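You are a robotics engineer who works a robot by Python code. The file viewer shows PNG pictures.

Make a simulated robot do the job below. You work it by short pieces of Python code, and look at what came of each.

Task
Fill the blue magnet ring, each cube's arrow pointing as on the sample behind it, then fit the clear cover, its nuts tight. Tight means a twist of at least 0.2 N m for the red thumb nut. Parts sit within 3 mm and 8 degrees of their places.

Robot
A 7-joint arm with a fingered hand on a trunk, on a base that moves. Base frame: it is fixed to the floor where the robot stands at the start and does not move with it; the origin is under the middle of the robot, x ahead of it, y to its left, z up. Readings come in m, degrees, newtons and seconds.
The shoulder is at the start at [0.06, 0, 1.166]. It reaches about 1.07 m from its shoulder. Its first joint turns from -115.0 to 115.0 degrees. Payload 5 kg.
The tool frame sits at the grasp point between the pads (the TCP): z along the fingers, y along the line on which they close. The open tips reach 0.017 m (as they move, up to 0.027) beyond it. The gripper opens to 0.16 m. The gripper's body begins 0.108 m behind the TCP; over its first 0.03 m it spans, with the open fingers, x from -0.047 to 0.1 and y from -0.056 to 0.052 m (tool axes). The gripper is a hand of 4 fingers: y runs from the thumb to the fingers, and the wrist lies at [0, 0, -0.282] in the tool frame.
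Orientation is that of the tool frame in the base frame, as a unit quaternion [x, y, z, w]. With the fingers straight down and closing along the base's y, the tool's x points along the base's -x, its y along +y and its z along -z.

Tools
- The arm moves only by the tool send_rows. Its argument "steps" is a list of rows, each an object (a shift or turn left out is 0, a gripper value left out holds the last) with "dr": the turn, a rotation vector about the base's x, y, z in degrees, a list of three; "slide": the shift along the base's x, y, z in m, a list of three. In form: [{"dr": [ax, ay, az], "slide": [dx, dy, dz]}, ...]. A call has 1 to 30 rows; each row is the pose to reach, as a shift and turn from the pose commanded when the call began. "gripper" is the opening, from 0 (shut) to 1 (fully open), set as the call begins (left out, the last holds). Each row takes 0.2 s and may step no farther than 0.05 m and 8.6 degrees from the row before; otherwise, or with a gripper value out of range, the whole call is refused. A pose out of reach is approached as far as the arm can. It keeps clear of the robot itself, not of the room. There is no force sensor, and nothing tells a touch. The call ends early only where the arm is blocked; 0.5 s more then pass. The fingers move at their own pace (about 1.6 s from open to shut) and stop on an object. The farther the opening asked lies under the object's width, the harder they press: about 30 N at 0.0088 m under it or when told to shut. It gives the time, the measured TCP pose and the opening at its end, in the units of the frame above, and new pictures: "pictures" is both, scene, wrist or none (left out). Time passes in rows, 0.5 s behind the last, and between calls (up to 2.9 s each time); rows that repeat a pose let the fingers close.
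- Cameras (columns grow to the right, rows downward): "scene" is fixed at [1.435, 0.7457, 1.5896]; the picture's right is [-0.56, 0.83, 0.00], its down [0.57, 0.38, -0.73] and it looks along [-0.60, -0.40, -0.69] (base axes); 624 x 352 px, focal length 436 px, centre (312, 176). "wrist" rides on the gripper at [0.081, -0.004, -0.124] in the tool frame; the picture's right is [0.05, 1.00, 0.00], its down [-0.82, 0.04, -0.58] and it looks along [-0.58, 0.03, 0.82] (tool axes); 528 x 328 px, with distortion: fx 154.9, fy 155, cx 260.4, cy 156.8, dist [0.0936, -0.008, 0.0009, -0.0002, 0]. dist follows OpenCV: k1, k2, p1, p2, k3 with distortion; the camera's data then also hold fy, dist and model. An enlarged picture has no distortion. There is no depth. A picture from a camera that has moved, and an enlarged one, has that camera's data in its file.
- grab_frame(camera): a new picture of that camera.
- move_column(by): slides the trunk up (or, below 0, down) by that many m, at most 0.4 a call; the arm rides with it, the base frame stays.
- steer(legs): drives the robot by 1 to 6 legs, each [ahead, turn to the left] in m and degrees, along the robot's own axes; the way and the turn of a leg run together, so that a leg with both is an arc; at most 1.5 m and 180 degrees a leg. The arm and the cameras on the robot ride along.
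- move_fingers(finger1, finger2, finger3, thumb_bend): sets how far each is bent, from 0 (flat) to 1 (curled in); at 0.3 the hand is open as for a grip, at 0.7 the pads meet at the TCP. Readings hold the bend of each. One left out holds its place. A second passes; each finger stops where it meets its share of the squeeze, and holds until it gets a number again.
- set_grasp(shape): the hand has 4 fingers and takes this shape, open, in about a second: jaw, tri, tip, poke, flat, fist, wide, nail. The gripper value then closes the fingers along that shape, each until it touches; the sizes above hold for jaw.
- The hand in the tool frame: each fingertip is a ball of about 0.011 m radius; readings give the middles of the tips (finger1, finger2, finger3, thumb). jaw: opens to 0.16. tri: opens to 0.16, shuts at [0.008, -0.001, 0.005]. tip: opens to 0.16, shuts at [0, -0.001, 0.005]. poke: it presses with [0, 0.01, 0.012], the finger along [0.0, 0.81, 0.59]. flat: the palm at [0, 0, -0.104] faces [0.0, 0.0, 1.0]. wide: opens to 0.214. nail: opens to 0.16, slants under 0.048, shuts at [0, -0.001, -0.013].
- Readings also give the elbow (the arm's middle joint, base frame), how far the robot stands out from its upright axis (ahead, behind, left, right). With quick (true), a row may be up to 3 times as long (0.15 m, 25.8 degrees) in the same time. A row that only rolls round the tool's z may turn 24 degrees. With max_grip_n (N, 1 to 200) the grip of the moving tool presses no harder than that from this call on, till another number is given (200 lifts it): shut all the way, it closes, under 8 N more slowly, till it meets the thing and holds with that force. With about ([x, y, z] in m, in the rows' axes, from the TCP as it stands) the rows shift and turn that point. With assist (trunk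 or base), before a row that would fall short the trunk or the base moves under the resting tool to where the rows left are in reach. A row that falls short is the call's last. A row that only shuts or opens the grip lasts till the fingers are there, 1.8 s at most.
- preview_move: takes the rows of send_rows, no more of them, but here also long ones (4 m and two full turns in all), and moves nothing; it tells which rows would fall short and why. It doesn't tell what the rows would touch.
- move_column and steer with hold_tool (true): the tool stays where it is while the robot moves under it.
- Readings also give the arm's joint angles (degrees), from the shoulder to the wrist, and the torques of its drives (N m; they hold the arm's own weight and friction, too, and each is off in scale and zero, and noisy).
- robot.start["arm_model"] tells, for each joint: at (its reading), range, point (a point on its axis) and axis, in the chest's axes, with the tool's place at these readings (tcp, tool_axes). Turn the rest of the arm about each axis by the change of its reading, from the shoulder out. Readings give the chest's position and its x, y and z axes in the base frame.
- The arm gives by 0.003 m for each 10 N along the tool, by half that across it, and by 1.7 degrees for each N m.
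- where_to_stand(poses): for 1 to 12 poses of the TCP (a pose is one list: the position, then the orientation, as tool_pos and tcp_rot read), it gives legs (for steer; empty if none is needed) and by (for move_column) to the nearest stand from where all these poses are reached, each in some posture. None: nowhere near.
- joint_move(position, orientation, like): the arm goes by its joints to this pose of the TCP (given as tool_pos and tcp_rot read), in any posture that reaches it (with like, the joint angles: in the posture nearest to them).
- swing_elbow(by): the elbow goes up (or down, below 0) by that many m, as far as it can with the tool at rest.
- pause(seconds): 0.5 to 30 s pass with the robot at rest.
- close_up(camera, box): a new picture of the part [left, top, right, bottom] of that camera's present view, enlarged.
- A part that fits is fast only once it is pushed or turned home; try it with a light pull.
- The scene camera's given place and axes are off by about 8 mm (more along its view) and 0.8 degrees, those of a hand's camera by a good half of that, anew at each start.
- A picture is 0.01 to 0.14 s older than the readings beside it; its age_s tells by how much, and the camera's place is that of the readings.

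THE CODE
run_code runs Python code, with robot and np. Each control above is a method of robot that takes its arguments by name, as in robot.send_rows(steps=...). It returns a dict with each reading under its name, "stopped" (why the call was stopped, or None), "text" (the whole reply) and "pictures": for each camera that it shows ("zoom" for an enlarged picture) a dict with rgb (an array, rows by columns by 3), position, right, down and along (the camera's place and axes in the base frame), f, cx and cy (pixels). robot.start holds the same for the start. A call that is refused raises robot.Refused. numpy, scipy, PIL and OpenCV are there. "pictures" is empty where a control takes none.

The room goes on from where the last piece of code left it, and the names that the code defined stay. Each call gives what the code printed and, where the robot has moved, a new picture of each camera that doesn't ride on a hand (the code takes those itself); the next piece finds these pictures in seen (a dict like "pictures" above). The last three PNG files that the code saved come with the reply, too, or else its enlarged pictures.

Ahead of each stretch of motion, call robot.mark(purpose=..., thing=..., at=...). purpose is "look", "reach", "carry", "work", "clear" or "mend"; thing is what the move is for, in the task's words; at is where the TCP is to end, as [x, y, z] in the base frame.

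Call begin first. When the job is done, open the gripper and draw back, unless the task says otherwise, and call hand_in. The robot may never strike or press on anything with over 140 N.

Request:
begin()

```text
The code runs in /workdir/runs/start0.
time: 0.0
tool_pos: [0.5386, -0.0753, 1.0039]
tcp_rot: [0.0, 1.0, 0.0, 0.001]
width: 0.1598
shape: jaw
bend: [0.3, 0.3, 0.3, 0.3]
fingertips: [[0.0296, 0.0899, 0.0069], [0.0005, 0.09, 0.0073], [-0.031, 0.0895, 0.0077], [-0.0002, -0.092, 0.004]]
joint angles: [10.8, 19.4, 2.0, 112.3, -15.9, 56.4, -113.3]
joint torques: [2.45, -23.9, 1.81, -8.27, -0.11, 0.2, -0.32]
elbow: [0.2238, -0.0295, 1.5181]
trunk travel left (down, up): [-0.775, 0.215]
robot x, y, heading: [-0.0017, -0.0019, 0.0]
stands out: [0.6, 0.302, 0.345, 0.345]
chest position: [0.0004, -0.0005, 1.1658]
chest axes: [[1.0, 0.0, 0.0], [0.0, 1.0, 0.0], [0.0, 0.0, 1.0]]
at 0 s; pictures: scene
```

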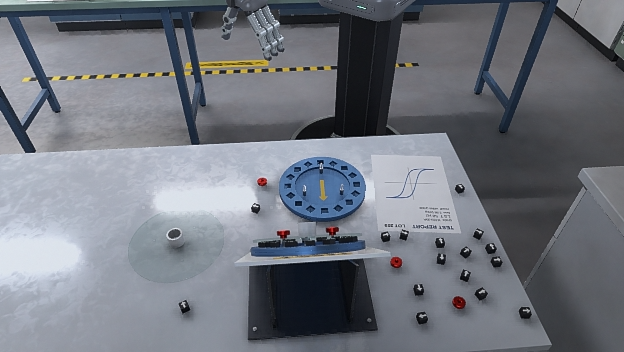

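```python
import json, os
from PIL import Image
print({k:v for k,v in robot.start.items() if k not in ('pictures',)})
def show(p):
    print({k:(v if k!='rgb' else v.shape) for k,v in p.items()})
for k,p in robot.start['pictures'].items(): show(p)
r=robot.close_up(camera='scene',box=[260,145,385,230]); print(r['text']); show(r['pictures']['zoom'])
Image.fromarray(r['pictures']['zoom']['rgb']).save('a.png')
r=robot.close_up(camera='scene',box=[370,170,550,340]); Image.fromarray(r['pictures']['zoom']['rgb']).save('b.png')
r=robot.grab_frame(camera='wrist'); show(r['pictures']['wrist']); Image.fromarray(r['pictures']['wrist']['rgb']).save('c.png')
```

```text
{'stopped': None, 'text': 'time: 0.0\ntool_pos: [0.5386, -0.0753, 1.0039]\ntcp_rot: [0.0, 1.0, 0.0, 0.001]\nwidth: 0.1598\nshape: jaw\nbend: [0.3, 0.3, 0.3, 0.3]\nfingertips: [[0.0296, 0.0899, 0.0069], [0.0005, 0.09, 0.0073], [-0.031, 0.0895, 0.0077], [-0.0002, -0.092, 0.004]]\njoint angles: [10.8, 19.4, 2.0, 112.3, -15.9, 56.4, -113.3]\njoint torques: [2.45, -23.9, 1.81, -8.27, -0.11, 0.2, -0.32]\nelbow: [0.2238, -0.0295, 1.5181]\ntrunk travel left (down, up): [-0.775, 0.215]\nrobot x, y, heading: [-0.0017, -0.0019, 0.0]\nstands out: [0.6, 0.302, 0.345, 0.345]\nchest position: [0.0004, -0.0005, 1.1658]\nchest axes: [[1.0, 0.0, 0.0], [0.0, 1.0, 0.0], [0.0, 0.0, 1.0]]', 'time': 0.0, 'tool_pos': [0.5386, -0.0753, 1.0039], 'tcp_rot': [0.0, 1.0, 0.0, 0.001], 'width': 0.1598, 'shape': 'jaw', 'bend': [0.3, 0.3, 0.3, 0.3], 'fingertips': [[0.0296, 0.0899, 0.0069], [0.0005, 0.09, 0.0073], [-0.031, 0.0895, 0.0077], [-0.0002, -0.092, 0.004]], 'joint angles': [10.8, 19.4, 2.0, 112.3, -15.9, 56.4, -113.3], 'joint torques': [2.45, -23.9, 1.81, -8.27, -0.11, 0.2, -0.32], 'elbow': [0.2238, -0.0295, 1.5181], 'trunk travel left (down,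 up)': [-0.775, 0.215], 'robot x, y, heading': [-0.0017, -0.0019, 0.0], 'stands out': [0.6, 0.302, 0.345, 0.345], 'chest position': [0.0004, -0.0005, 1.1658], 'chest axes': [[1.0, 0.0, 0.0], [0.0, 1.0, 0.0], [0.0, 0.0, 1.0]], 'arm_model': {'at': [10.76, 19.4, 2.03, 112.3, -15.91, 56.41, -113.26], 'range': [[-112.0, 112.0], [-18.0, 155.0], [-147.0, 147.0], [2.0, 147.0], [-164.0, 164.0], [-164.0, 164.0], [-172.0, 172.0]], 'point': [[0.0599, 0.0, -0.0999], [0.0599, 0.0, 0.0001], [0.0978, -0.0072, 0.1095], [0.223, -0.0296, 0.3519], [0.342, -0.0475, 0.2977], [0.5395, -0.0761, 0.12], [0.5395, -0.0761, 0.05]], 'axis': [[0.0, 0.0, -1.0], [0.1868, 0.9824, 0.0], [0.3263, -0.0621, 0.9432], [0.1538, 0.988, 0.0118], [0.7391, -0.1071, -0.665], [0.3421, 0.7956, -0.5], [0.0, 0.0002, -1.0]], 'slides': [False, False, False, False, False, False, False], 'tcp': [0.5395, -0.0761, -0.1618], 'tool_axes': [[-1.0, 0.0001, 0.0], [0.0001, 1.0, 0.0002], [0.0, 0.0002, -1.0]]}}
{'position': array([1.435 , 0.7457, 1.5896]), 'right': array([-0.5556,  0.8315,  0.    ]), 'down': array([ 0.5717,  0.382 , -0.7262]), 'along': array([-0.6038, -0.4034, -0.6875]), 'f': 436.5, 'cx': 312.0, 'cy': 176.0, 'age_s': 0.017, 'rgb': (352, 624, 3)}
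{'position': array([ 0.4583, -0.0802,  1.1283]), 'right': array([-0.0513,  0.9987, -0.    ]), 'down': array([0.8154, 0.0419, 0.5773]), 'along': array([ 0.5765,  0.0296, -0.8165]), 'f': 154.9, 'cx': 260.4, 'cy': 156.8, 'fy': 155.0, 'dist': array([ 0.0936, -0.008 ,  0.0009, -0.0002,  0.    ]), 'model': 'radial', 'age_s': 0.019, 'rgb': (328, 528, 3)}
4.14 times; it has an f, cx and cy of its own
{'position': array([1.435 , 0.7457, 1.5896]), 'right': array([-0.5556,  0.8315,  0.    ]), 'down': array([ 0.5717,  0.382 , -0.7262]), 'along': array([-0.6038, -0.4034, -0.6875]), 'f': 1807.5, 'cx': 268.5, 'cy': 128.4, 'age_s': 0.017, 'rgb': (352, 624, 3)}
{'position': array([ 0.4583, -0.0802,  1.1283]), 'right': array([-0.0513,  0.9987, -0.    ]), 'down': array([0.8154, 0.0419, 0.5773]), 'along': array([ 0.5765,  0.0296, -0.8165]), 'f': 154.9, 'cx': 260.4, 'cy': 156.8, 'fy': 155.0, 'dist': array([ 0.0936, -0.008 ,  0.0009, -0.0002,  0.    ]), 'model': 'radial', 'age_s': 0.019, 'rgb': (328, 528, 3)}
at 0 s; pictures: a.png, b.png, c.png
```

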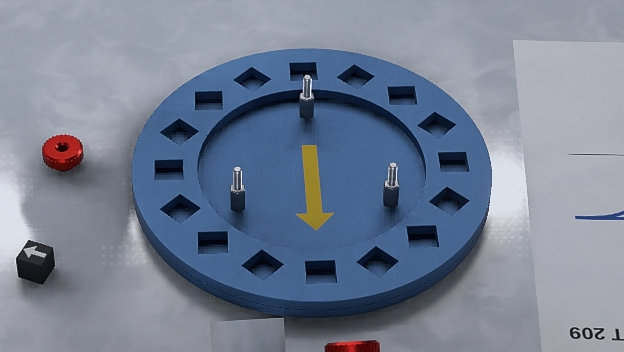

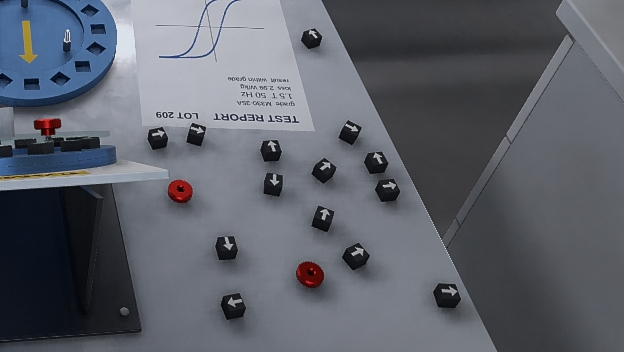

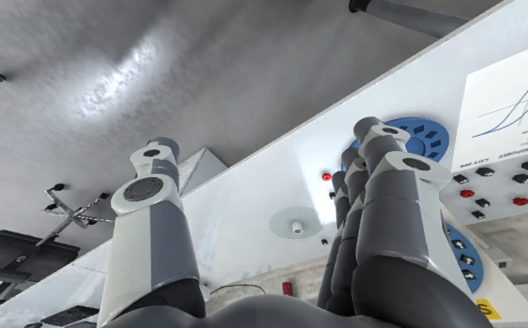

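```python
def cu(cam,box,name=None):
    r=robot.close_up(camera=cam,box=box); p=r['pictures']['zoom']
    if name: Image.fromarray(p['rgb']).save(name)
    return p
p=cu('scene',[235,205,395,295],'a.png')
p=cu('scene',[115,190,275,330],'b.png')
p=cu('wrist',[380,90,528,328],'c.png'); show(p)
```

```text
{'position': array([ 0.4583, -0.0802,  1.1283]), 'right': array([-0.0513,  0.9987, -0.    ]), 'down': array([0.8154, 0.0419, 0.5773]), 'along': array([ 0.5765,  0.0296, -0.8165]), 'f': 235.9, 'cx': 141.0, 'cy': 95.9, 'age_s': 0.019, 'rgb': (328, 528, 3)}
at 0 s; pictures: a.png, b.png, c.png
```

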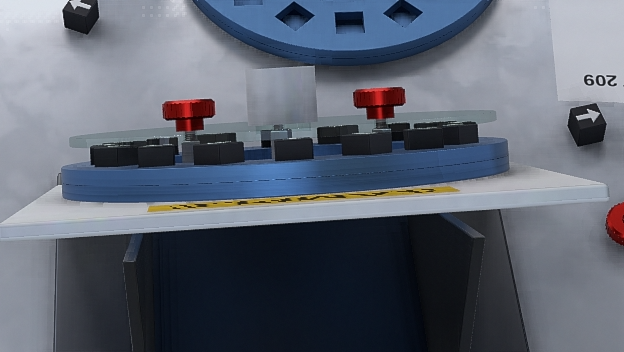

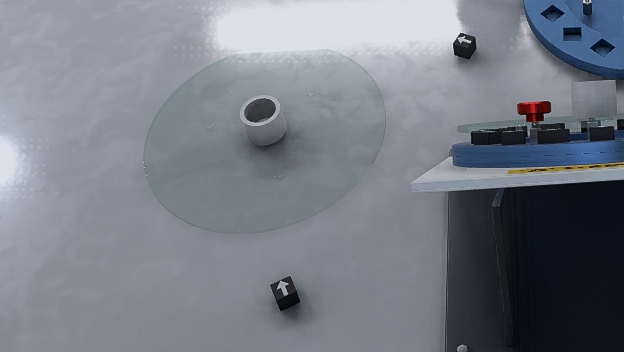

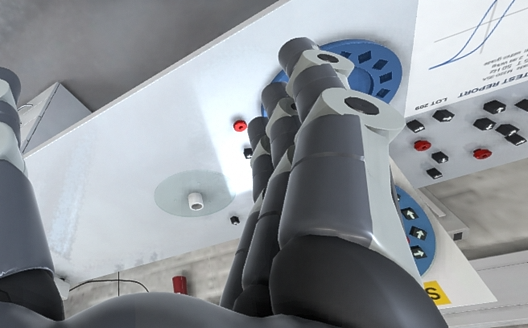

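```python
import cv2
from scipy.spatial.transform import Rotation as Rot
np.set_printoptions(precision=4,suppress=True,linewidth=150)
def camR(p):
    R=np.array([p['right'],p['down'],p['along']],float).T
    U,S,Vt=np.linalg.svd(R); return U@Vt
def ray(p,uv):
    uv=np.atleast_2d(np.array(uv,float))
    if 'dist' in p:
        K=np.array([[p['f'],0,p['cx']],[0,p['fy'],p['cy']],[0,0,1]])
        n=cv2.undistortPointsIter(uv.reshape(-1,1,2),K,np.array(p['dist'],float),None,None,(3,50,1e-8)).reshape(-1,2)
    else:
        n=(uv-[p['cx'],p['cy']])/p['f']
    d=np.c_[n,np.ones(len(n))]@camR(p).T
    return d/np.linalg.norm(d,axis=1)[:,None]
def onz(p,uv,z):
    d=ray(p,uv); o=np.array(p['position']); t=(z-o[2])/d[:,2]
    return (o+d*t[:,None]).squeeze()
def proj(p,X):
    X=np.atleast_2d(np.array(X,float)); c=(X-np.array(p['position']))@camR(p)
    n=c[:,:2]/c[:,2:3]
    if 'dist' in p:
        k1,k2,p1,p2,k3=p['dist']; x,y=n.T; r2=x*x+y*y; f=1+k1*r2+k2*r2**2+k3*r2**3
        return np.c_[(x*f+2*p1*x*y+p2*(r2+2*x*x))*p['f']+p['cx'],(y*f+p1*(r2+2*y*y)+2*p2*x*y)*p['fy']+p['cy']].squeeze()
    return (n*p['f']+[p['cx'],p['cy']]).squeeze()
def tri(obs):
    A=np.zeros((3,3));b=np.zeros(3)
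    for p,uv in obs:
        d=ray(p,uv)[0]; M=np.eye(3)-np.outer(d,d); A+=M; b+=M@np.array(p['position'])
    X=np.linalg.solve(A,b)
    return X,[np.round(proj(p,X)-uv,1) for p,uv in obs]
S0=robot.grab_frame(camera='scene')['pictures']['scene']
W0=robot.grab_frame(camera='wrist')['pictures']['wrist']
zw=p
for a,b in [((262,182),(240,126)),((175.5,234),(196.5,203)),((255.5,208),(248,153)),((184,306),(235,220)),((396,262),(422,146)),((458.5,302),(482,154))]:
    print(tri([(S0,a),(zw,b)]))
```

```text
(array([0.7941, 0.1514, 0.7497]), [array([-0.1,  0. ]), array([ 0.1, -0. ])])
(array([1.0643, 0.1039, 0.7687]), [array([-0.1, -0. ]), array([ 0.1, -0.1])])
(array([0.879 , 0.1967, 0.7486]), [array([-0.2, -0. ]), array([ 0.2, -0.1])])
(array([1.1837, 0.2507, 0.7507]), [array([0.1, 0. ]), array([-0.,  0.])])
(array([0.8305, 0.5781, 0.7542]), [array([ 1.2, -0.6]), array([-1.9,  0.2])])
(array([0.8487, 0.7349, 0.7547]), [array([ 1.8, -1. ]), array([-3.1,  0.1])])
at 0 s; pictures: none, as the robot has not moved
```

```python
cubes_px=[(255.5,206),(184,304),(459.5,186),(385,235),(404,233.5),(440,241),(441,256.5),(478,232.5),(491,246.5),(496,259.5),(466,250.5),(465,273.5),(481,292),(419,287.5),(422,316),(525,310.5)]
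for c in cubes_px: print(c,onz(S0,c,0.76))
print('ring',onz(S0,(322.5,186),0.76), onz(S0,(280,187),0.76),onz(S0,(366,186),0.76))
for c in [(0,155),(445,133),(549,346),(234,265),(391,254),(249,339),(378,331)]: print(c,onz(S0,c,0.74))
p=cu('scene',[270,152,374,222],'a.png')
p=cu('scene',[425,220,529,280],'b.png')
p=cu('scene',[230,170,290,220],'c.png')
```

```text
(255.5, 206) [0.8808 0.2003 0.76  ]
(184, 304) [1.1833 0.2526 0.76  ]
(459.5, 186) [0.5179 0.6117 0.76  ]
(385, 235) [0.7809 0.5211 0.76  ]
(404, 233.5) [0.7512 0.5573 0.76  ]
(440, 241) [0.7243 0.6386 0.76  ]
(441, 256.5) [0.7659 0.6576 0.76  ]
(478, 232.5) [0.6483 0.7056 0.76  ]
(491, 246.5) [0.6729 0.7449 0.76  ]
(496, 259.5) [0.7036 0.7659 0.76  ]
(466, 250.5) [0.7171 0.6998 0.76  ]
(465, 273.5) [0.78   0.7197 0.76  ]
(481, 292) [0.8066 0.7646 0.76  ]
(419, 287.5) [0.8706 0.6487 0.76  ]
(422, 316) [0.9299 0.6814 0.76  ]
(525, 310.5) [0.7989 0.855  0.76  ]
ring [0.7233 0.3043 0.76  ] [0.7901 0.2112 0.76  ] [0.6581 0.4019 0.76  ]
(0, 155) [ 1.1301 -0.5772  0.74  ]
(445, 133) [0.2911 0.4868 0.74  ]
(549, 346) [0.8372 0.918  0.74  ]
(234, 265) [1.0405 0.2636 0.74  ]
(391, 254) [0.809  0.5537 0.74  ]
(249, 339) [1.1602 0.4082 0.74  ]
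(378, 331) [0.9993 0.618  0.74  ]
at 0 s; pictures: a.png, b.png, c.png
```

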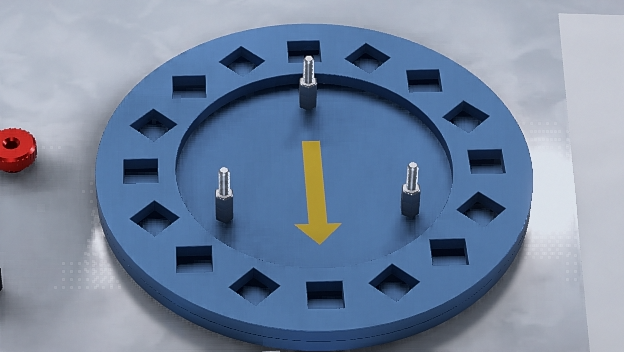

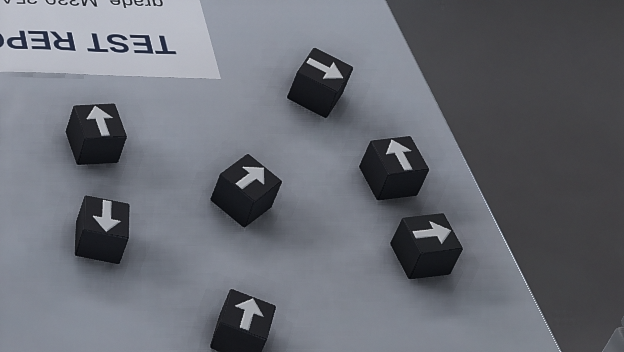

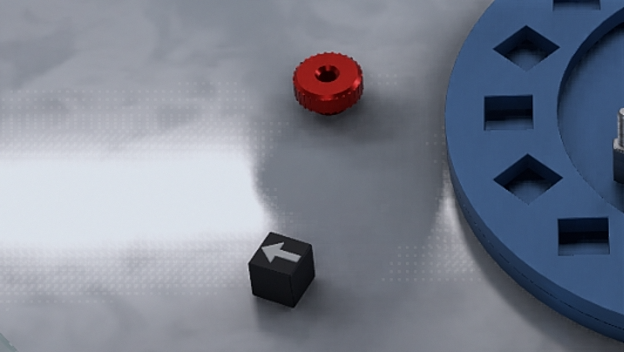

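```python
p=cu('scene',[250,0,470,150],'a.png')
p=cu('wrist',[300,0,528,140],'b.png')
th=np.radians(38.3); U=np.array([np.cos(th),np.sin(th),0]); V=np.array([-np.sin(th),np.cos(th),0])
def uv(X): X=np.array(X); return np.array([X@U,X@V,X[...,2]]).T
print('leg foot',uv(onz(W0,(355,5),0.0)), onz(W0,(355,5),0.0))
def Rdown(yaw):  # yaw 0: tool x = -x base
    return Rot.from_euler('z',yaw,degrees=True)*Rot.from_quat([0,1,0,0])
def pose(X,yaw): return list(map(float,X))+list(map(float,Rdown(yaw).as_quat()))
P=[pose([0.7989,0.855,0.755],38),pose([0.93,0.681,0.755],38),pose([0.723,0.304,0.77],38),pose([0.518,0.612,0.755],38),pose([0.64,0.24,0.77],38),pose([0.88,0.2,0.755],38)]
r=robot.where_to_stand(poses=P); print(r['text'])
P2=P+[pose([1.183,0.253,0.755],38),pose([1.064,0.104,0.77],38)]
r=robot.where_to_stand(poses=P2); print(r['text'])
```

```text
leg foot [0.4765 0.1145 0.    ] [0.303  0.3851 0.    ]
legs: None
by: None
legs: None
by: None
at 0 s; pictures: scene, a.png, b.png
```

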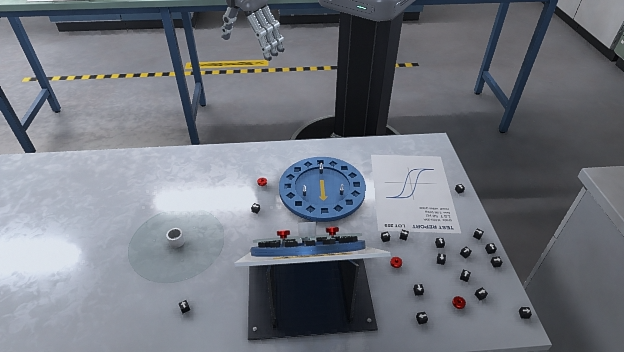

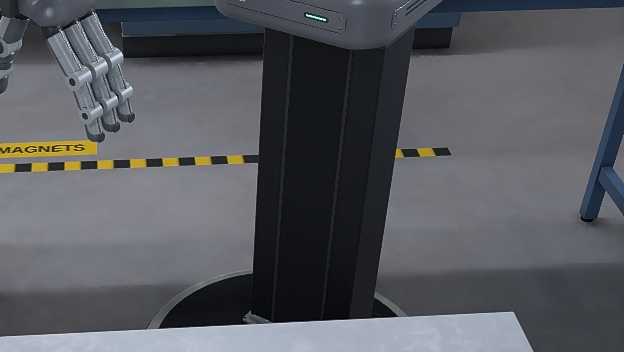

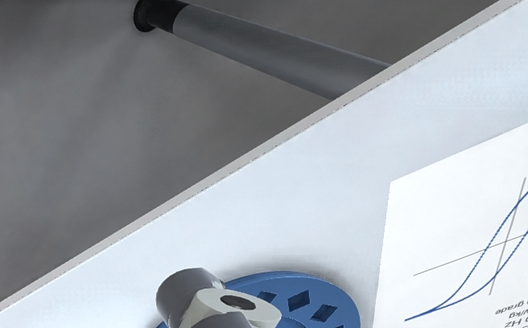

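```python
print(uv(onz(p,[(148,15),(185,22),(0,300),(515,3)],0.0)), uv(onz(p,[(0,303),(515,3),(0,312),(527,3)],0.74)))
for name,PP in [('far',[P[0]]),('far2',[P[1]]),('ring',[P[2]]),('far+ring',[P[0],P[2]]),('far2+ring',[P[1],P[2]]),('cover',[P2[-1],P[2]]),('cubeR',[P2[-2],P[2]]),('cubeR only',[P2[-2]])]:
    r=robot.where_to_stand(poses=PP); print(name,r['text'].replace('\n',' '))
```

```text
[[ 0.4758  0.1167  0.    ]
 [ 0.5342  0.1791  0.    ]
 [ 0.8834 -0.4797  0.    ]
 [ 0.9115  0.7639  0.    ]] [[ 0.5105 -0.3944  0.74  ]
 [ 0.517   0.0353  0.74  ]
 [ 0.5201 -0.3999  0.74  ]
 [ 0.5221  0.0425  0.74  ]]
far legs: [[0.0, 84.3], [0.7537, 0.0], [0.0, -84.3]] by: -0.1
far2 legs: [[0.0, 7.1], [0.6047, 0.0], [0.0, 22.9]] by: -0.1
ring legs: [[0.15, 0.0]] by: 0.0
far+ring legs: [[0.0, 83.7], [0.6792, 0.0], [0.0, -83.7]] by: -0.1
far2+ring legs: [[0.0, 7.1], [0.6047, 0.0], [0.0, 22.9]] by: 0.1
cover legs: [[0.45, 0.0]] by: 0.0
cubeR legs: [[0.0, -7.1], [0.6047, 0.0], [0.0, 7.1]] by: 0.0
cubeR only legs: [[0.0, -7.1], [0.6047, 0.0], [0.0, 7.1]] by: 0.0
at 0 s; pictures: scene
```

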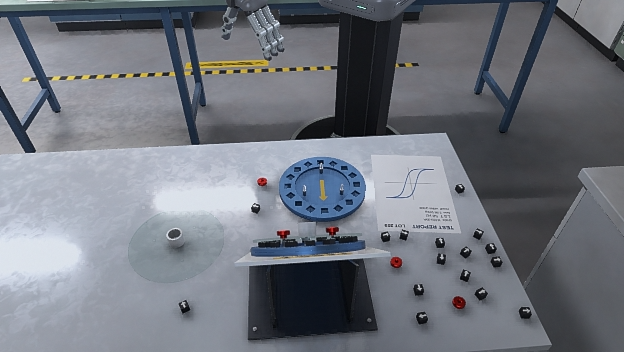

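```python
AM=robot.start['arm_model']
AT=np.array(AM['at']); PT=np.array(AM['point']); AX=np.array(AM['axis']); AX/=np.linalg.norm(AX,axis=1)[:,None]; RG=np.array(AM['range'])
TCP0=np.array(AM['tcp']); TA=np.array(AM['tool_axes']).T
def fk(q,full=False):
    R=np.eye(3); t=np.zeros(3); pts=[]; axs=[]
    for i in range(7):
        pts.append(R@PT[i]+t); axs.append(R@AX[i])
        Ri=Rot.from_rotvec(AX[i]*np.radians(q[i]-AT[i])).as_matrix()
        t=R@(PT[i]-Ri@PT[i])+t; R=R@Ri
    X=R@TCP0+t; RR=R@TA
    return (X,RR,np.array(pts),np.array(axs)) if full else (X,RR)
print(fk(np.zeros(7),True))
img=S0['rgb'].copy(); img=cv2.resize(img,None,fx=2,fy=2,interpolation=cv2.INTER_CUBIC)
def dot(img,p,X,c=(255,0,0),s=2,r=2):
    for q in np.atleast_2d(proj(p,X)): cv2.circle(img,(int(round((q[0]+.5)*s-.5)),int(round((q[1]+.5)*s-.5))),r,c,-1)
for z in np.arange(0,1.3,0.1): dot(img,S0,[0,0,z])
for a in np.arange(0,360,10):
    dot(img,S0,[0.3*np.cos(np.radians(a)),0.3*np.sin(np.radians(a)),0.2],(0,255,0))
    dot(img,S0,[0.1*np.cos(np.radians(a)),0.1*np.sin(np.radians(a)),0.74],(0,255,255))
Image.fromarray(img).save('a.png')
```

```text
(array([ 0.0599, -0.    ,  1.0619]), array([[ 0.0001, -1.    , -0.    ],
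       [ 1.    ,  0.0001,  0.    ],
       [-0.    , -0.    ,  1.    ]]), array([[ 0.0599,  0.    , -0.0999],
       [ 0.0599,  0.    ,  0.0001],
       [ 0.0599,  0.    ,  0.1161],
       [ 0.0994, -0.    ,  0.387 ],
       [ 0.0599, -0.    ,  0.5129],
       [ 0.0599, -0.    ,  0.7801],
       [ 0.0598, -0.    ,  0.8501]]), array([[ 0.    ,  0.    , -1.    ],
       [ 0.0001,  1.    ,  0.    ],
       [ 0.    , -0.0001,  1.    ],
       [ 0.    ,  1.    ,  0.    ],
       [-0.    , -0.    ,  1.    ],
       [-0.    ,  0.8659,  0.5001],
       [-0.    ,  0.    ,  1.    ]]))
at 0 s; pictures: a.png
```

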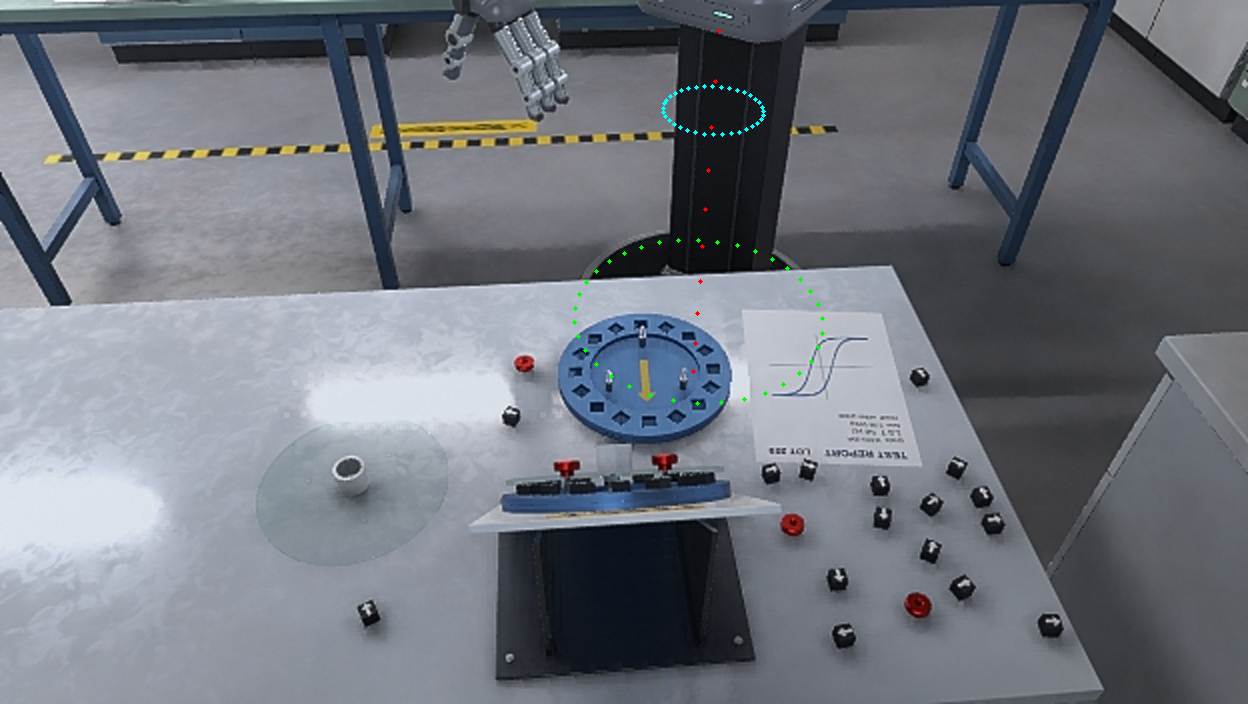

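```python
zs=cu('scene',[320,215,424,275],'a.png')
zw2=cu('wrist',[430,190,528,328],'b.png')
zr=cu('scene',[270,155,374,225]); 
zs2=cu('scene',[225,215,329,275],'c.png')
```

```text
at 0 s; pictures: a.png, b.png, c.png
```

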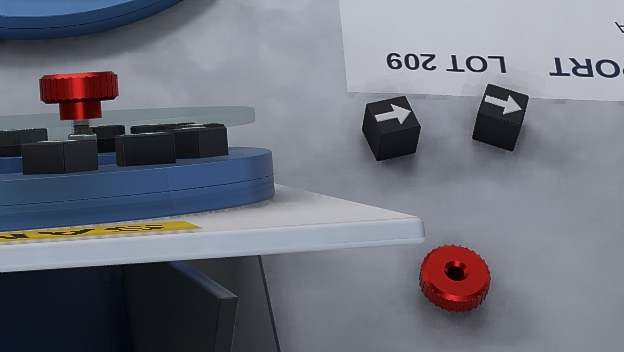

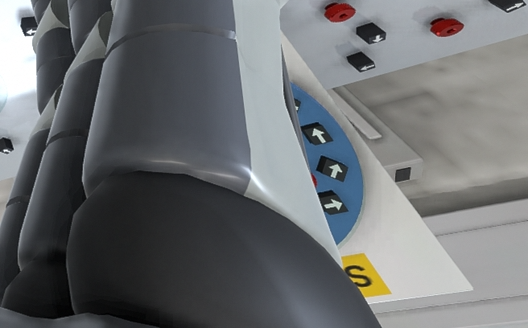

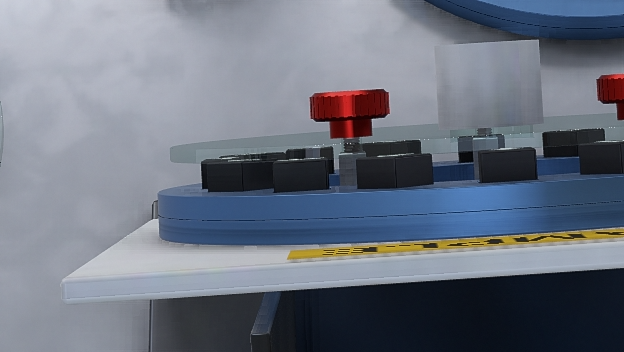

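```python
X,e=tri([(zs,(423,217)),(zw2,(473,290))]); print(X,uv(X),e)
X2,e=tri([(zs,(79,75)),(zw2,(300,183))]); print(X2,uv(X2),e)
X3,e=tri([(zs,(456,272)),(zw2,(340,14))]); print(X3,uv(X3),e)
Image.fromarray(cv2.resize(zr['rgb'],None,fx=2,fy=2,interpolation=cv2.INTER_CUBIC)).save('a.png')
show(zr)
print(uv(onz(zs2,(62,279),X[2])))
```

```text
[0.989  0.6089 0.9906] [ 1.1535 -0.1351  0.9906] [array([ 3.1, -1.4]), array([-1.6, -0.3])]
[0.9422 0.4652 0.9106] [ 1.0277 -0.2189  0.9106] [array([-0.7,  0.2]), array([ 0.3, -0. ])]
[0.8303 0.5785 0.7562] [ 1.0102 -0.0607  0.7562] [array([ 5.3, -2.5]), array([-2.6,  0.3])]
{'position': array([1.435 , 0.7457, 1.5896]), 'right': array([-0.5556,  0.8315,  0.    ]), 'down': array([ 0.5717,  0.382 , -0.7262]), 'along': array([-0.6038, -0.4034, -0.6875]), 'f': 2194.8, 'cx': 261.7, 'cy': 105.6, 'age_s': 0.017, 'rgb': (352, 624, 3)}
[ 1.1546 -0.3981  0.9906]
at 0 s; pictures: a.png
```

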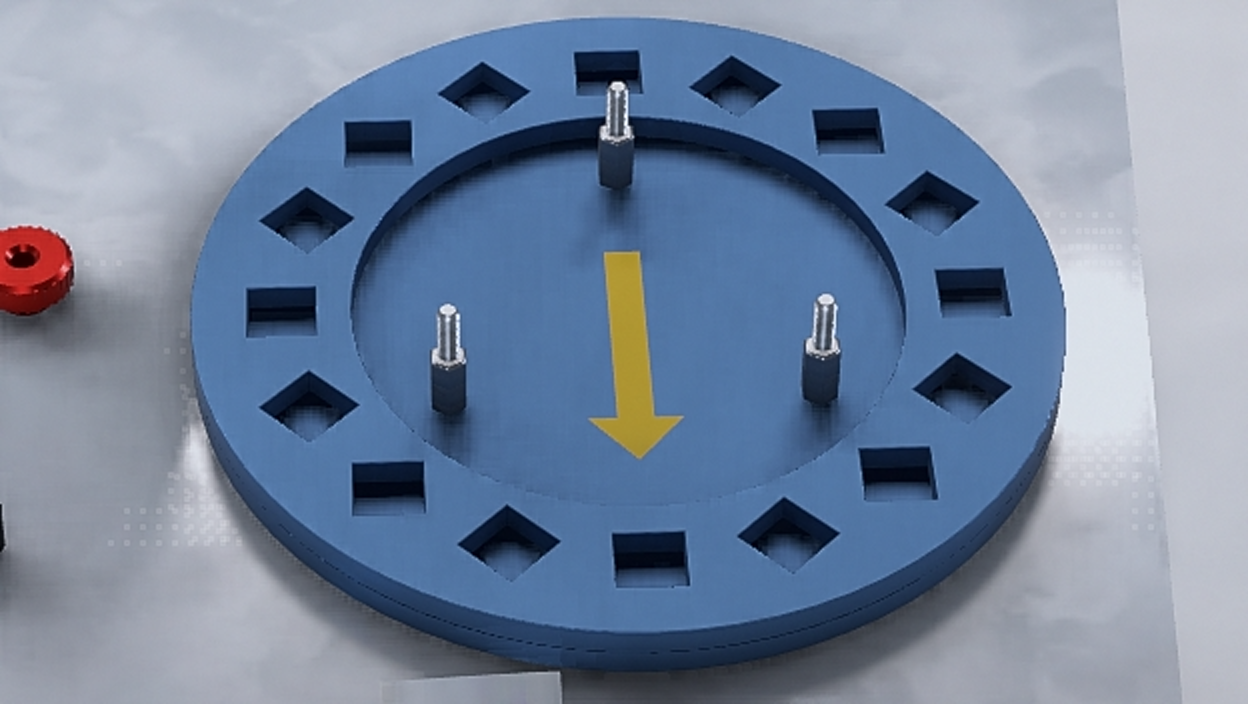

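```python
pk=np.array([(607,72),(735,85),(849,131),(932,205),(973,293),(962,388),(898,474),(788,535),(651,560),(509,543),(388,488),(309,405),(281,311),(307,220),(378,143),(484,93)])/2-.25
Q=onz(zr,pk,0.757); c=Q.mean(0); print(c,uv(c)); print(np.linalg.norm(Q-c,axis=1)); print(np.degrees(np.arctan2(*(Q-c)[:,1::-1].T)))
q=onz(zr,np.array([(246,289),(316,286),(316,334),(247,337)])/2-.25,0.757); print(np.linalg.norm(q-np.roll(q,1,0),axis=1))
q=onz(zr,np.array([(612,533),(686,531),(690,586),(614,588)])/2-.25,0.757); print(np.linalg.norm(q-np.roll(q,1,0),axis=1))
q=onz(zr,np.array([(616,182),(449,405),(821,395)])/2-.25,0.747); print(q,np.linalg.norm(q-c,axis=1))
q=onz(zr,np.array([(191,318),(1066,318),(351,310),(905,310)])/2-.25,0.757); print(np.linalg.norm(q-c,axis=1))
for b,t in [((616,182),(617,88)),((449,405),(448,311)),((821,395),(825,301))]:
    B=onz(zr,np.array(b)/2-.25,0.747)
    for z in np.arange(0.775,0.795,0.003): print(round(z,3),np.linalg.norm((onz(zr,np.array(t)/2-.25,z)-B)[:2]).round(4),end=' | ')
    print()
for d in [0.15,0.2,0.25,0.3,0.35]:
    for yaw in [0,90,180,-90]:
        r=robot.where_to_stand(poses=[pose([0.06+d,0,0.775],yaw)]); print(d,yaw,r['text'].replace('\n',' '))
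```

```text
[0.7177 0.3002 0.757 ] [ 0.7493 -0.2092  0.757 ]
[0.0936 0.0936 0.0934 0.0929 0.0935 0.0936 0.0937 0.0936 0.0935 0.0932 0.0932 0.0931 0.0936 0.0935 0.0938 0.0933]
[-143.5756 -166.2276  170.9971  148.042   125.9129  103.5409   81.131    58.7198   36.3602   13.74     -8.9951  -31.7655  -54.1737  -76.3882
  -98.8897 -121.2531]
[0.0184 0.019  0.0184 0.0185]
[0.0188 0.019  0.0188 0.0193]
[[0.6705 0.2661 0.747 ]
 [0.7685 0.2763 0.747 ]
 [0.7102 0.3569 0.747 ]] [0.0591 0.057  0.0581]
[0.1178 0.1179 0.0748 0.0747]
0.775 0.0083 | 0.778 0.005 | 0.781 0.0016 | 0.784 0.0017 | 0.787 0.0051 | 0.79 0.0084 | 0.793 0.0118 | 
0.775 0.0074 | 0.778 0.0043 | 0.781 0.0013 | 0.784 0.0017 | 0.787 0.0048 | 0.79 0.0078 | 0.793 0.0108 | 
0.775 0.0074 | 0.778 0.0044 | 0.781 0.0014 | 0.784 0.0019 | 0.787 0.0049 | 0.79 0.0079 | 0.793 0.011 | 
0.15 0 legs: [] by: 0.2
0.15 90 legs: [] by: 0.2
0.15 180 legs: [] by: 0.2
0.15 -90 legs: [] by: 0.2
0.2 0 legs: [] by: 0.2
0.2 90 legs: [] by: 0.2
0.2 180 legs: [] by: 0.2
0.2 -90 legs: [] by: 0.2
0.25 0 legs: [] by: 0.1
0.25 90 legs: [] by: 0.1
0.25 180 legs: [] by: 0.1
0.25 -90 legs: [] by: 0.1
0.3 0 legs: [] by: 0.0
0.3 90 legs: [] by: 0.0
0.3 180 legs: [] by: 0.0
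0.3 -90 legs: [] by: 0.0
0.35 0 legs: [] by: 0.0
0.35 90 legs: [] by: 0.0
0.35 180 legs: [] by: 0.0
0.35 -90 legs: [] by: 0.0
at 0 s; pictures: scene
```

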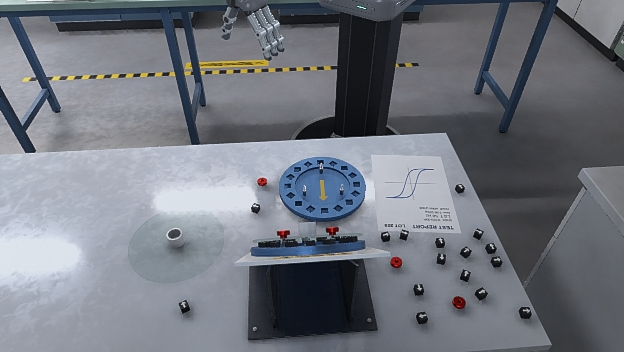

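```python
def brief(r,keys=('time','tool_pos','tcp_rot','width','joint angles','robot x, y, heading','chest position','stopped')):
    print({k:r.get(k) for k in keys})
robot.mark(purpose='reach',thing='blue magnet ring and cubes',at=[0.918,0.36,1.084])
r=robot.move_column(by=0.08); brief(r)
r=robot.steer(legs=[[0.1,-8],[0.19,0],[0.214,53]]); print(r['text'])
LAST=r
W1=robot.grab_frame(camera='wrist')['pictures']['wrist']; show(W1)
Image.fromarray(cv2.resize(W1['rgb'],None,fx=2,fy=2,interpolation=cv2.INTER_CUBIC)).save('a.png')
```

```text
{'time': 1.5, 'tool_pos': [0.5386, -0.0746, 1.0836], 'tcp_rot': [0.0, 1.0, 0.0, 0.0], 'width': 0.1598, 'joint angles': [10.8, 19.5, 2.0, 112.3, -15.9, 56.4, -113.2], 'robot x, y, heading': [-0.0017, -0.0019, 0.0], 'chest position': [-0.0006, 0.0001, 1.2459], 'stopped': None}
time: 6.3
tool_pos: [0.9182, 0.3653, 1.0845]
tcp_rot: [-0.387, 0.922, 0.0, -0.001]
width: 0.1598
shape: jaw
bend: [0.3, 0.3, 0.3, 0.3]
fingertips: [[0.0298, 0.0901, 0.0056], [0.0001, 0.09, 0.0061], [-0.0294, 0.0906, 0.0061], [-0.0002, -0.092, 0.004]]
joint angles: [10.8, 19.4, 2.0, 112.4, -15.9, 56.4, -113.2]
joint torques: [2.3, -23.75, 2.37, -8.23, 0.06, 0.14, -0.36]
elbow: [0.6625, 0.1745, 1.597]
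trunk travel left (down, up): [-0.855, 0.135]
robot x, y, heading: [0.4877, 0.0307, 45.3]
stands out: [0.599, 0.302, 0.345, 0.345]
chest position: [0.4852, 0.033, 1.2463]
chest axes: [[0.7003, 0.7138, 0.0002], [-0.7138, 0.7003, 0.0002], [0.0, -0.0003, 1.0]]
{'position': array([0.863 , 0.3046, 1.2073]), 'right': array([-0.7494,  0.6622, -0.0007]), 'down': array([0.5401, 0.612 , 0.5778]), 'along': array([ 0.383 ,  0.4326, -0.8162]), 'f': 154.9, 'cx': 260.4, 'cy': 156.8, 'fy': 155.0, 'dist': array([ 0.0936, -0.008 ,  0.0009, -0.0002,  0.    ]), 'model': 'radial', 'age_s': 0.025, 'rgb': (328, 528, 3)}
at 6 s; pictures: scene, a.png
```

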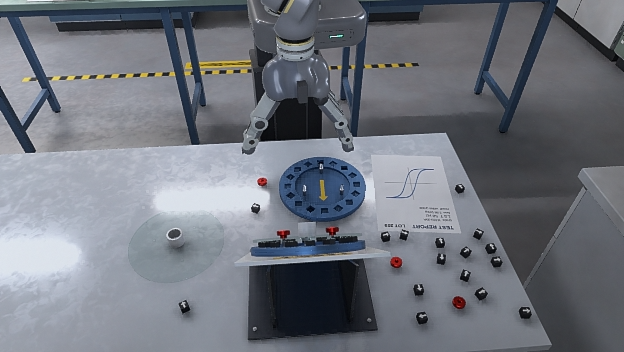

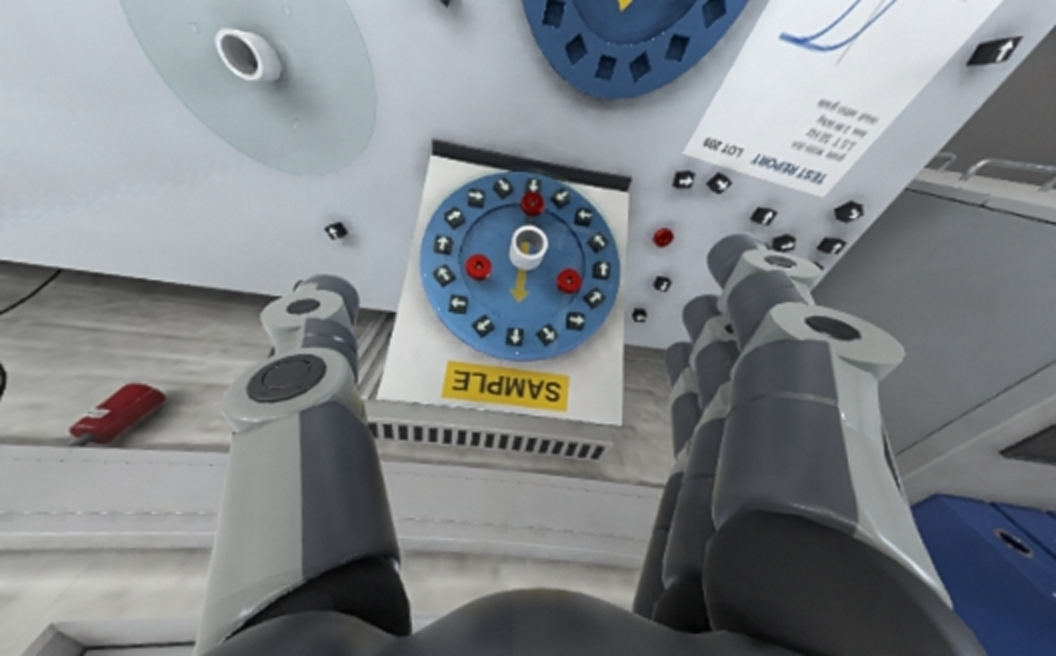

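```python
def up(p,name,s=2): Image.fromarray(cv2.resize(p['rgb'],None,fx=s,fy=s,interpolation=cv2.INTER_CUBIC)).save(name)
W1s=cu('wrist',[180,80,340,185]); show(W1s)
Image.fromarray(cv2.resize(W1s['rgb'][::-1,::-1],None,fx=2,fy=2,interpolation=cv2.INTER_CUBIC)).save('a.png')
W1r=cu('wrist',[250,0,380,60]); up(W1r,'b.png'); show(W1r)
zh=cu('scene',[225,50,375,170]); up(zh,'c.png')
```

```text
{'position': array([0.863 , 0.3046, 1.2073]), 'right': array([-0.7494,  0.6622, -0.0007]), 'down': array([0.5401, 0.612 , 0.5778]), 'along': array([ 0.383 ,  0.4326, -0.8162]), 'f': 492.3, 'cx': 265.0, 'cy': 239.0, 'age_s': 0.025, 'rgb': (328, 528, 3)}
{'position': array([0.863 , 0.3046, 1.2073]), 'right': array([-0.7494,  0.6622, -0.0007]), 'down': array([0.5401, 0.612 , 0.5778]), 'along': array([ 0.383 ,  0.4326, -0.8162]), 'f': 672.9, 'cx': 43.7, 'cy': 677.0, 'age_s': 0.025, 'rgb': (328, 528, 3)}
at 6 s; pictures: a.png, b.png, c.png
```

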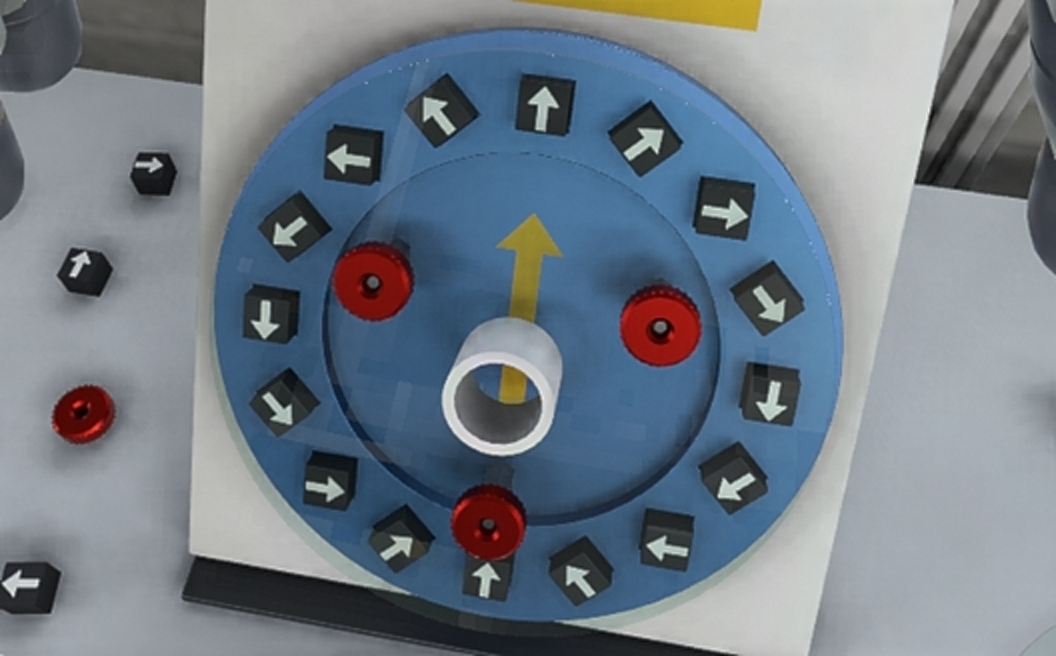

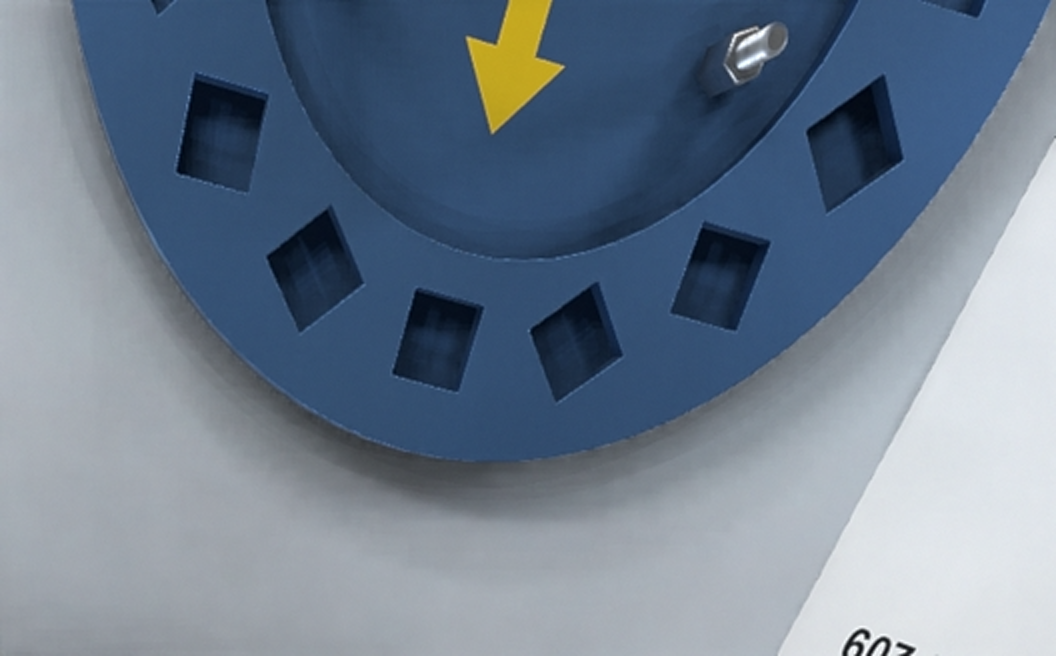

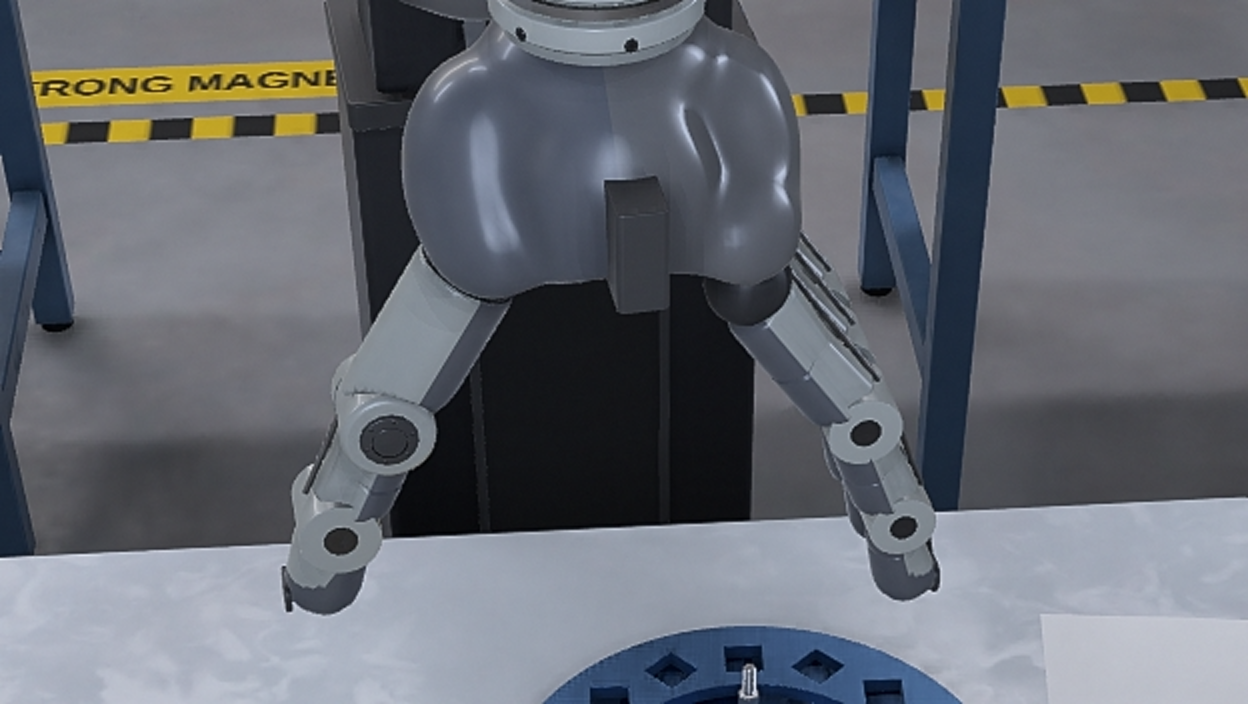

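```python
def zoom_at(cam,p0,X,mag=6):
    """enlarged picture centred on world point X; p0 = full picture of that camera at present pose"""
    H,W=p0['rgb'].shape[:2]; c=proj(p0,X); w=W/mag; h=H/mag
    l=float(np.clip(c[0]-w/2,0,W-w)); t=float(np.clip(c[1]-h/2,0,H-h))
    return robot.close_up(camera=cam,box=[l,t,l+w,t+h])['pictures']['zoom']
def rectify(p,c,half=0.016,res=0.0002,yaw=0):
    n=int(round(2*half/res)); g=(np.arange(n)-(n-1)/2)*res
    a,b=np.meshgrid(g,-g); ca,sa=np.cos(np.radians(yaw)),np.sin(np.radians(yaw))
    X=np.c_[c[0]+ca*a.ravel()-sa*b.ravel(),c[1]+sa*a.ravel()+ca*b.ravel(),np.full(n*n,c[2])]
    q=proj(p,X).astype(np.float32).reshape(n,n,2)
    return cv2.remap(p['rgb'],q[...,0],q[...,1],cv2.INTER_CUBIC)
S1=robot.grab_frame(camera='scene')['pictures']['scene']
ZC=[]; C0=[]; tiles=[]
for c in cubes_px:
    X=onz(S1,c,0.758); z=zoom_at('scene',S1,X); ZC.append(z); C0.append(X); tiles.append(rectify(z,X))
show(z)
Image.fromarray(np.vstack([np.hstack(tiles[i*6:i*6+6]+[np.zeros_like(tiles[0])]*(6-len(tiles[i*6:i*6+6]))) for i in range(3)])).save('a.png')
```

```text
{'position': array([1.435 , 0.7457, 1.5896]), 'right': array([-0.5556,  0.8315,  0.    ]), 'down': array([ 0.5717,  0.382 , -0.7262]), 'along': array([-0.6038, -0.4034, -0.6875]), 'f': 2618.8, 'cx': -966.0, 'cy': -631.0, 'age_s': 0.023, 'rgb': (352, 624, 3)}
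at 6 s; pictures: a.png
```

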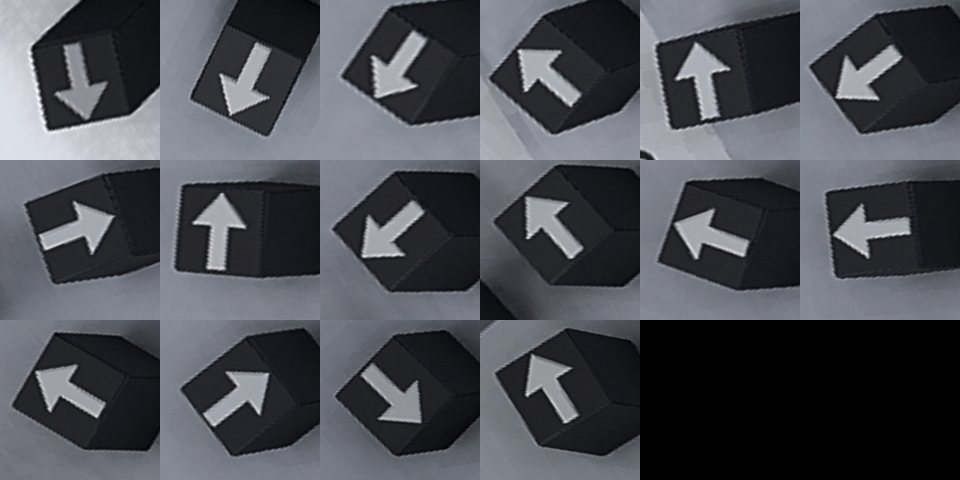

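```python
from scipy.optimize import least_squares
from scipy.ndimage import map_coordinates, gaussian_filter, gaussian_filter1d
def gray(p):
    if '_g' not in p: p['_g']=gaussian_filter(p['rgb'].astype(float).mean(2),0.6)
    return p['_g']
def Rz(a): return Rot.from_euler('z',a,degrees=True).as_matrix()
def samp_poly(P,n_per_m=1500,margin=0.0006,closed=True):
    """points, tangents along polygon P (ccw seen from +z)"""
    pts=[];tn=[]
    N=len(P)
    for i in range(N if closed else N-1):
        a=np.array(P[i],float); b=np.array(P[(i+1)%N],float); L=np.linalg.norm(b-a)
        n=max(2,int(L*n_per_m)); t=(b-a)/L
        for s in np.linspace(margin,L-margin,n): pts.append(a+s*t); tn.append(t)
    return np.array(pts),np.array(tn)
def find_edges(p,X,T,Nrm,pol,rad,g=None,minc=3.0):
    """X points, T tangents, Nrm outward 3D normals; pol=+1: brighter outside, -1 brighter inside, 0 any"""
    g=gray(p) if g is None else g
    q=proj(p,X); t=proj(p,X+T*1e-4)-q; t/=np.linalg.norm(t,axis=1)[:,None]
    n=np.c_[t[:,1],-t[:,0]]; o=proj(p,X+Nrm*1e-4)-q; n*=np.sign((n*o).sum(1))[:,None]
    s=np.arange(-rad-1,rad+1.01,0.25)
    prof=0
    for k in (-1,0,1):
        xy=q[:,None,:]+n[:,None,:]*s[None,:,None]+k*t[:,None,:]
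        prof=prof+map_coordinates(g,[xy[...,1],xy[...,0]],order=1,mode='nearest')/3
    d=gaussian_filter1d(prof,2.0,axis=1,order=1)*4
    pol=np.broadcast_to(pol,len(X)); d=np.where(pol[:,None]==0,np.abs(d),d*pol[:,None])
    d[:,:4]=0; d[:,-4:]=0
    i=np.clip(d.argmax(1),1,len(s)-2); r=np.arange(len(X)); a,b,c=d[r,i-1],d[r,i],d[r,i+1]
    off=s[i]+0.25*np.clip(0.5*(a-c)/np.minimum(a-2*b+c,-1e-9),-1,1)
    H,W=g.shape
    ok=(b>minc)&(i>4)&(i<len(s)-5)&(q[:,0]>3)&(q[:,0]<W-4)&(q[:,1]>3)&(q[:,1]<H-4)
    return q+n*off[:,None],n,ok,b
ARW=dict(t=-0.0076,w=0.0017,b=0.0005,h=0.0056,p=0.0076); CS=0.018
def arrow_poly(A=None):
    A=A or ARW
    return np.array([(A['t'],-A['w'],0),(A['b'],-A['w'],0),(A['b'],-A['h'],0),(A['p'],0,0),(A['b'],A['h'],0),(A['b'],A['w'],0),(A['t'],A['w'],0)])
def arrow_init(p,X):
    im=rectify(p,X,half=0.016,res=0.0002).astype(float).mean(2)
    best=None
    for a in range(0,360,4):
        T=np.zeros((101,101),np.uint8); M=np.zeros((101,101),np.uint8)
        f=lambda P:np.round((np.c_[(P@Rz(a).T)[:,0],-(P@Rz(a).T)[:,1]]/0.0002+50)*16).astype(np.int32)
        cv2.fillPoly(T,[f(arrow_poly())],255,shift=4)
        cv2.circle(M,(50,50),42,1,-1)
        imp=cv2.copyMakeBorder(im.astype(np.float32),20,20,20,20,cv2.BORDER_REPLICATE)
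        r=cv2.matchTemplate(imp,T.astype(np.float32),cv2.TM_CCOEFF_NORMED,mask=M.astype(np.float32)); r[~np.isfinite(r)]=0
        j=np.unravel_index(r.argmax(),r.shape)
        if best is None or r[j]>best[0]: best=(r[j],a,j)
    sc,a,j=best
    return np.array([X[0]+(j[1]+30-79.5)*0.0002,X[1]-(j[0]+30-79.5)*0.0002,X[2]]),a,sc
def cube_model(p,R,t,size=None,A=None,sil=True):
    """cube frame: origin at middle of top face. returns local pts, tangents, normals, polarity, kind"""
    size=size or CS; h=size/2
    P,T=samp_poly(arrow_poly(A),2000,0.0007); N=np.c_[T[:,1],-T[:,0],0*T[:,0]]; pol=-np.ones(len(P)); kind=np.zeros(len(P),int)
    if sil:
        cam=R.T@(np.array(p['position'])-t)-[0,0,-h]
        F=[np.eye(3)[i]*s for i in range(3) for s in (1,-1)]
        for i in range(6):
            for j in range(6):
                if abs(F[i]@F[j])>0.5: continue
                if cam@F[i]>h and cam@F[j]<h:
                    tt=np.cross(F[i],F[j]); s=np.linspace(-h+0.0015,h-0.0015,20)
                    pp=(F[i]+F[j])*h+s[:,None]*tt+[0,0,-h]
                    P=np.r_[P,pp]; T=np.r_[T,np.tile(tt,(20,1))]; N=np.r_[N,np.tile(F[j],(20,1))]; pol=np.r_[pol,np.ones(20)]
                    k=3 if (F[i][2]<-.5 or F[j][2]<-.5) else (1 if (F[i][2]>.5 or F[j][2]>.5) else 2)
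                    kind=np.r_[kind,np.full(20,k)]
    return P,T,N,pol,kind
CI=[arrow_init(z,X) for z,X in zip(ZC,C0)]
for i,c in enumerate(CI): print(i,c)
```

```text
0 (array([0.8794, 0.1983, 0.758 ]), 280, np.float32(0.91172504))
1 (array([1.184 , 0.2511, 0.758 ]), 244, np.float32(0.936954))
2 (array([0.5152, 0.6139, 0.758 ]), 236, np.float32(0.9291537))
3 (array([0.7765, 0.5216, 0.758 ]), 140, np.float32(0.9337468))
4 (array([0.7462, 0.5571, 0.758 ]), 100, np.float32(0.9382704))
5 (array([0.7197, 0.6392, 0.758 ]), 216, np.float32(0.93408775))
6 (array([0.7642, 0.6595, 0.758 ]), 20, np.float32(0.94679964))
7 (array([0.6423, 0.7076, 0.758 ]), 84, np.float32(0.9341428))
8 (array([0.669 , 0.7464, 0.758 ]), 224, np.float32(0.93313855))
9 (array([0.6999, 0.7691, 0.758 ]), 132, np.float32(0.9408466))
10 (array([0.7132, 0.7004, 0.758 ]), 160, np.float32(0.9387673))
11 (array([0.7764, 0.7215, 0.758 ]), 188, np.float32(0.9320635))
12 (array([0.8026, 0.7665, 0.758 ]), 148, np.float32(0.9410113))
13 (array([0.8691, 0.6494, 0.758 ]), 40, np.float32(0.93508375))
14 (array([0.9277, 0.6817, 0.758 ]), 316, np.float32(0.94563377))
15 (array([0.7954, 0.8579, 0.758 ]), 124, np.float32(0.9203078))
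at 6 s; pictures: none, as the robot has not moved
```

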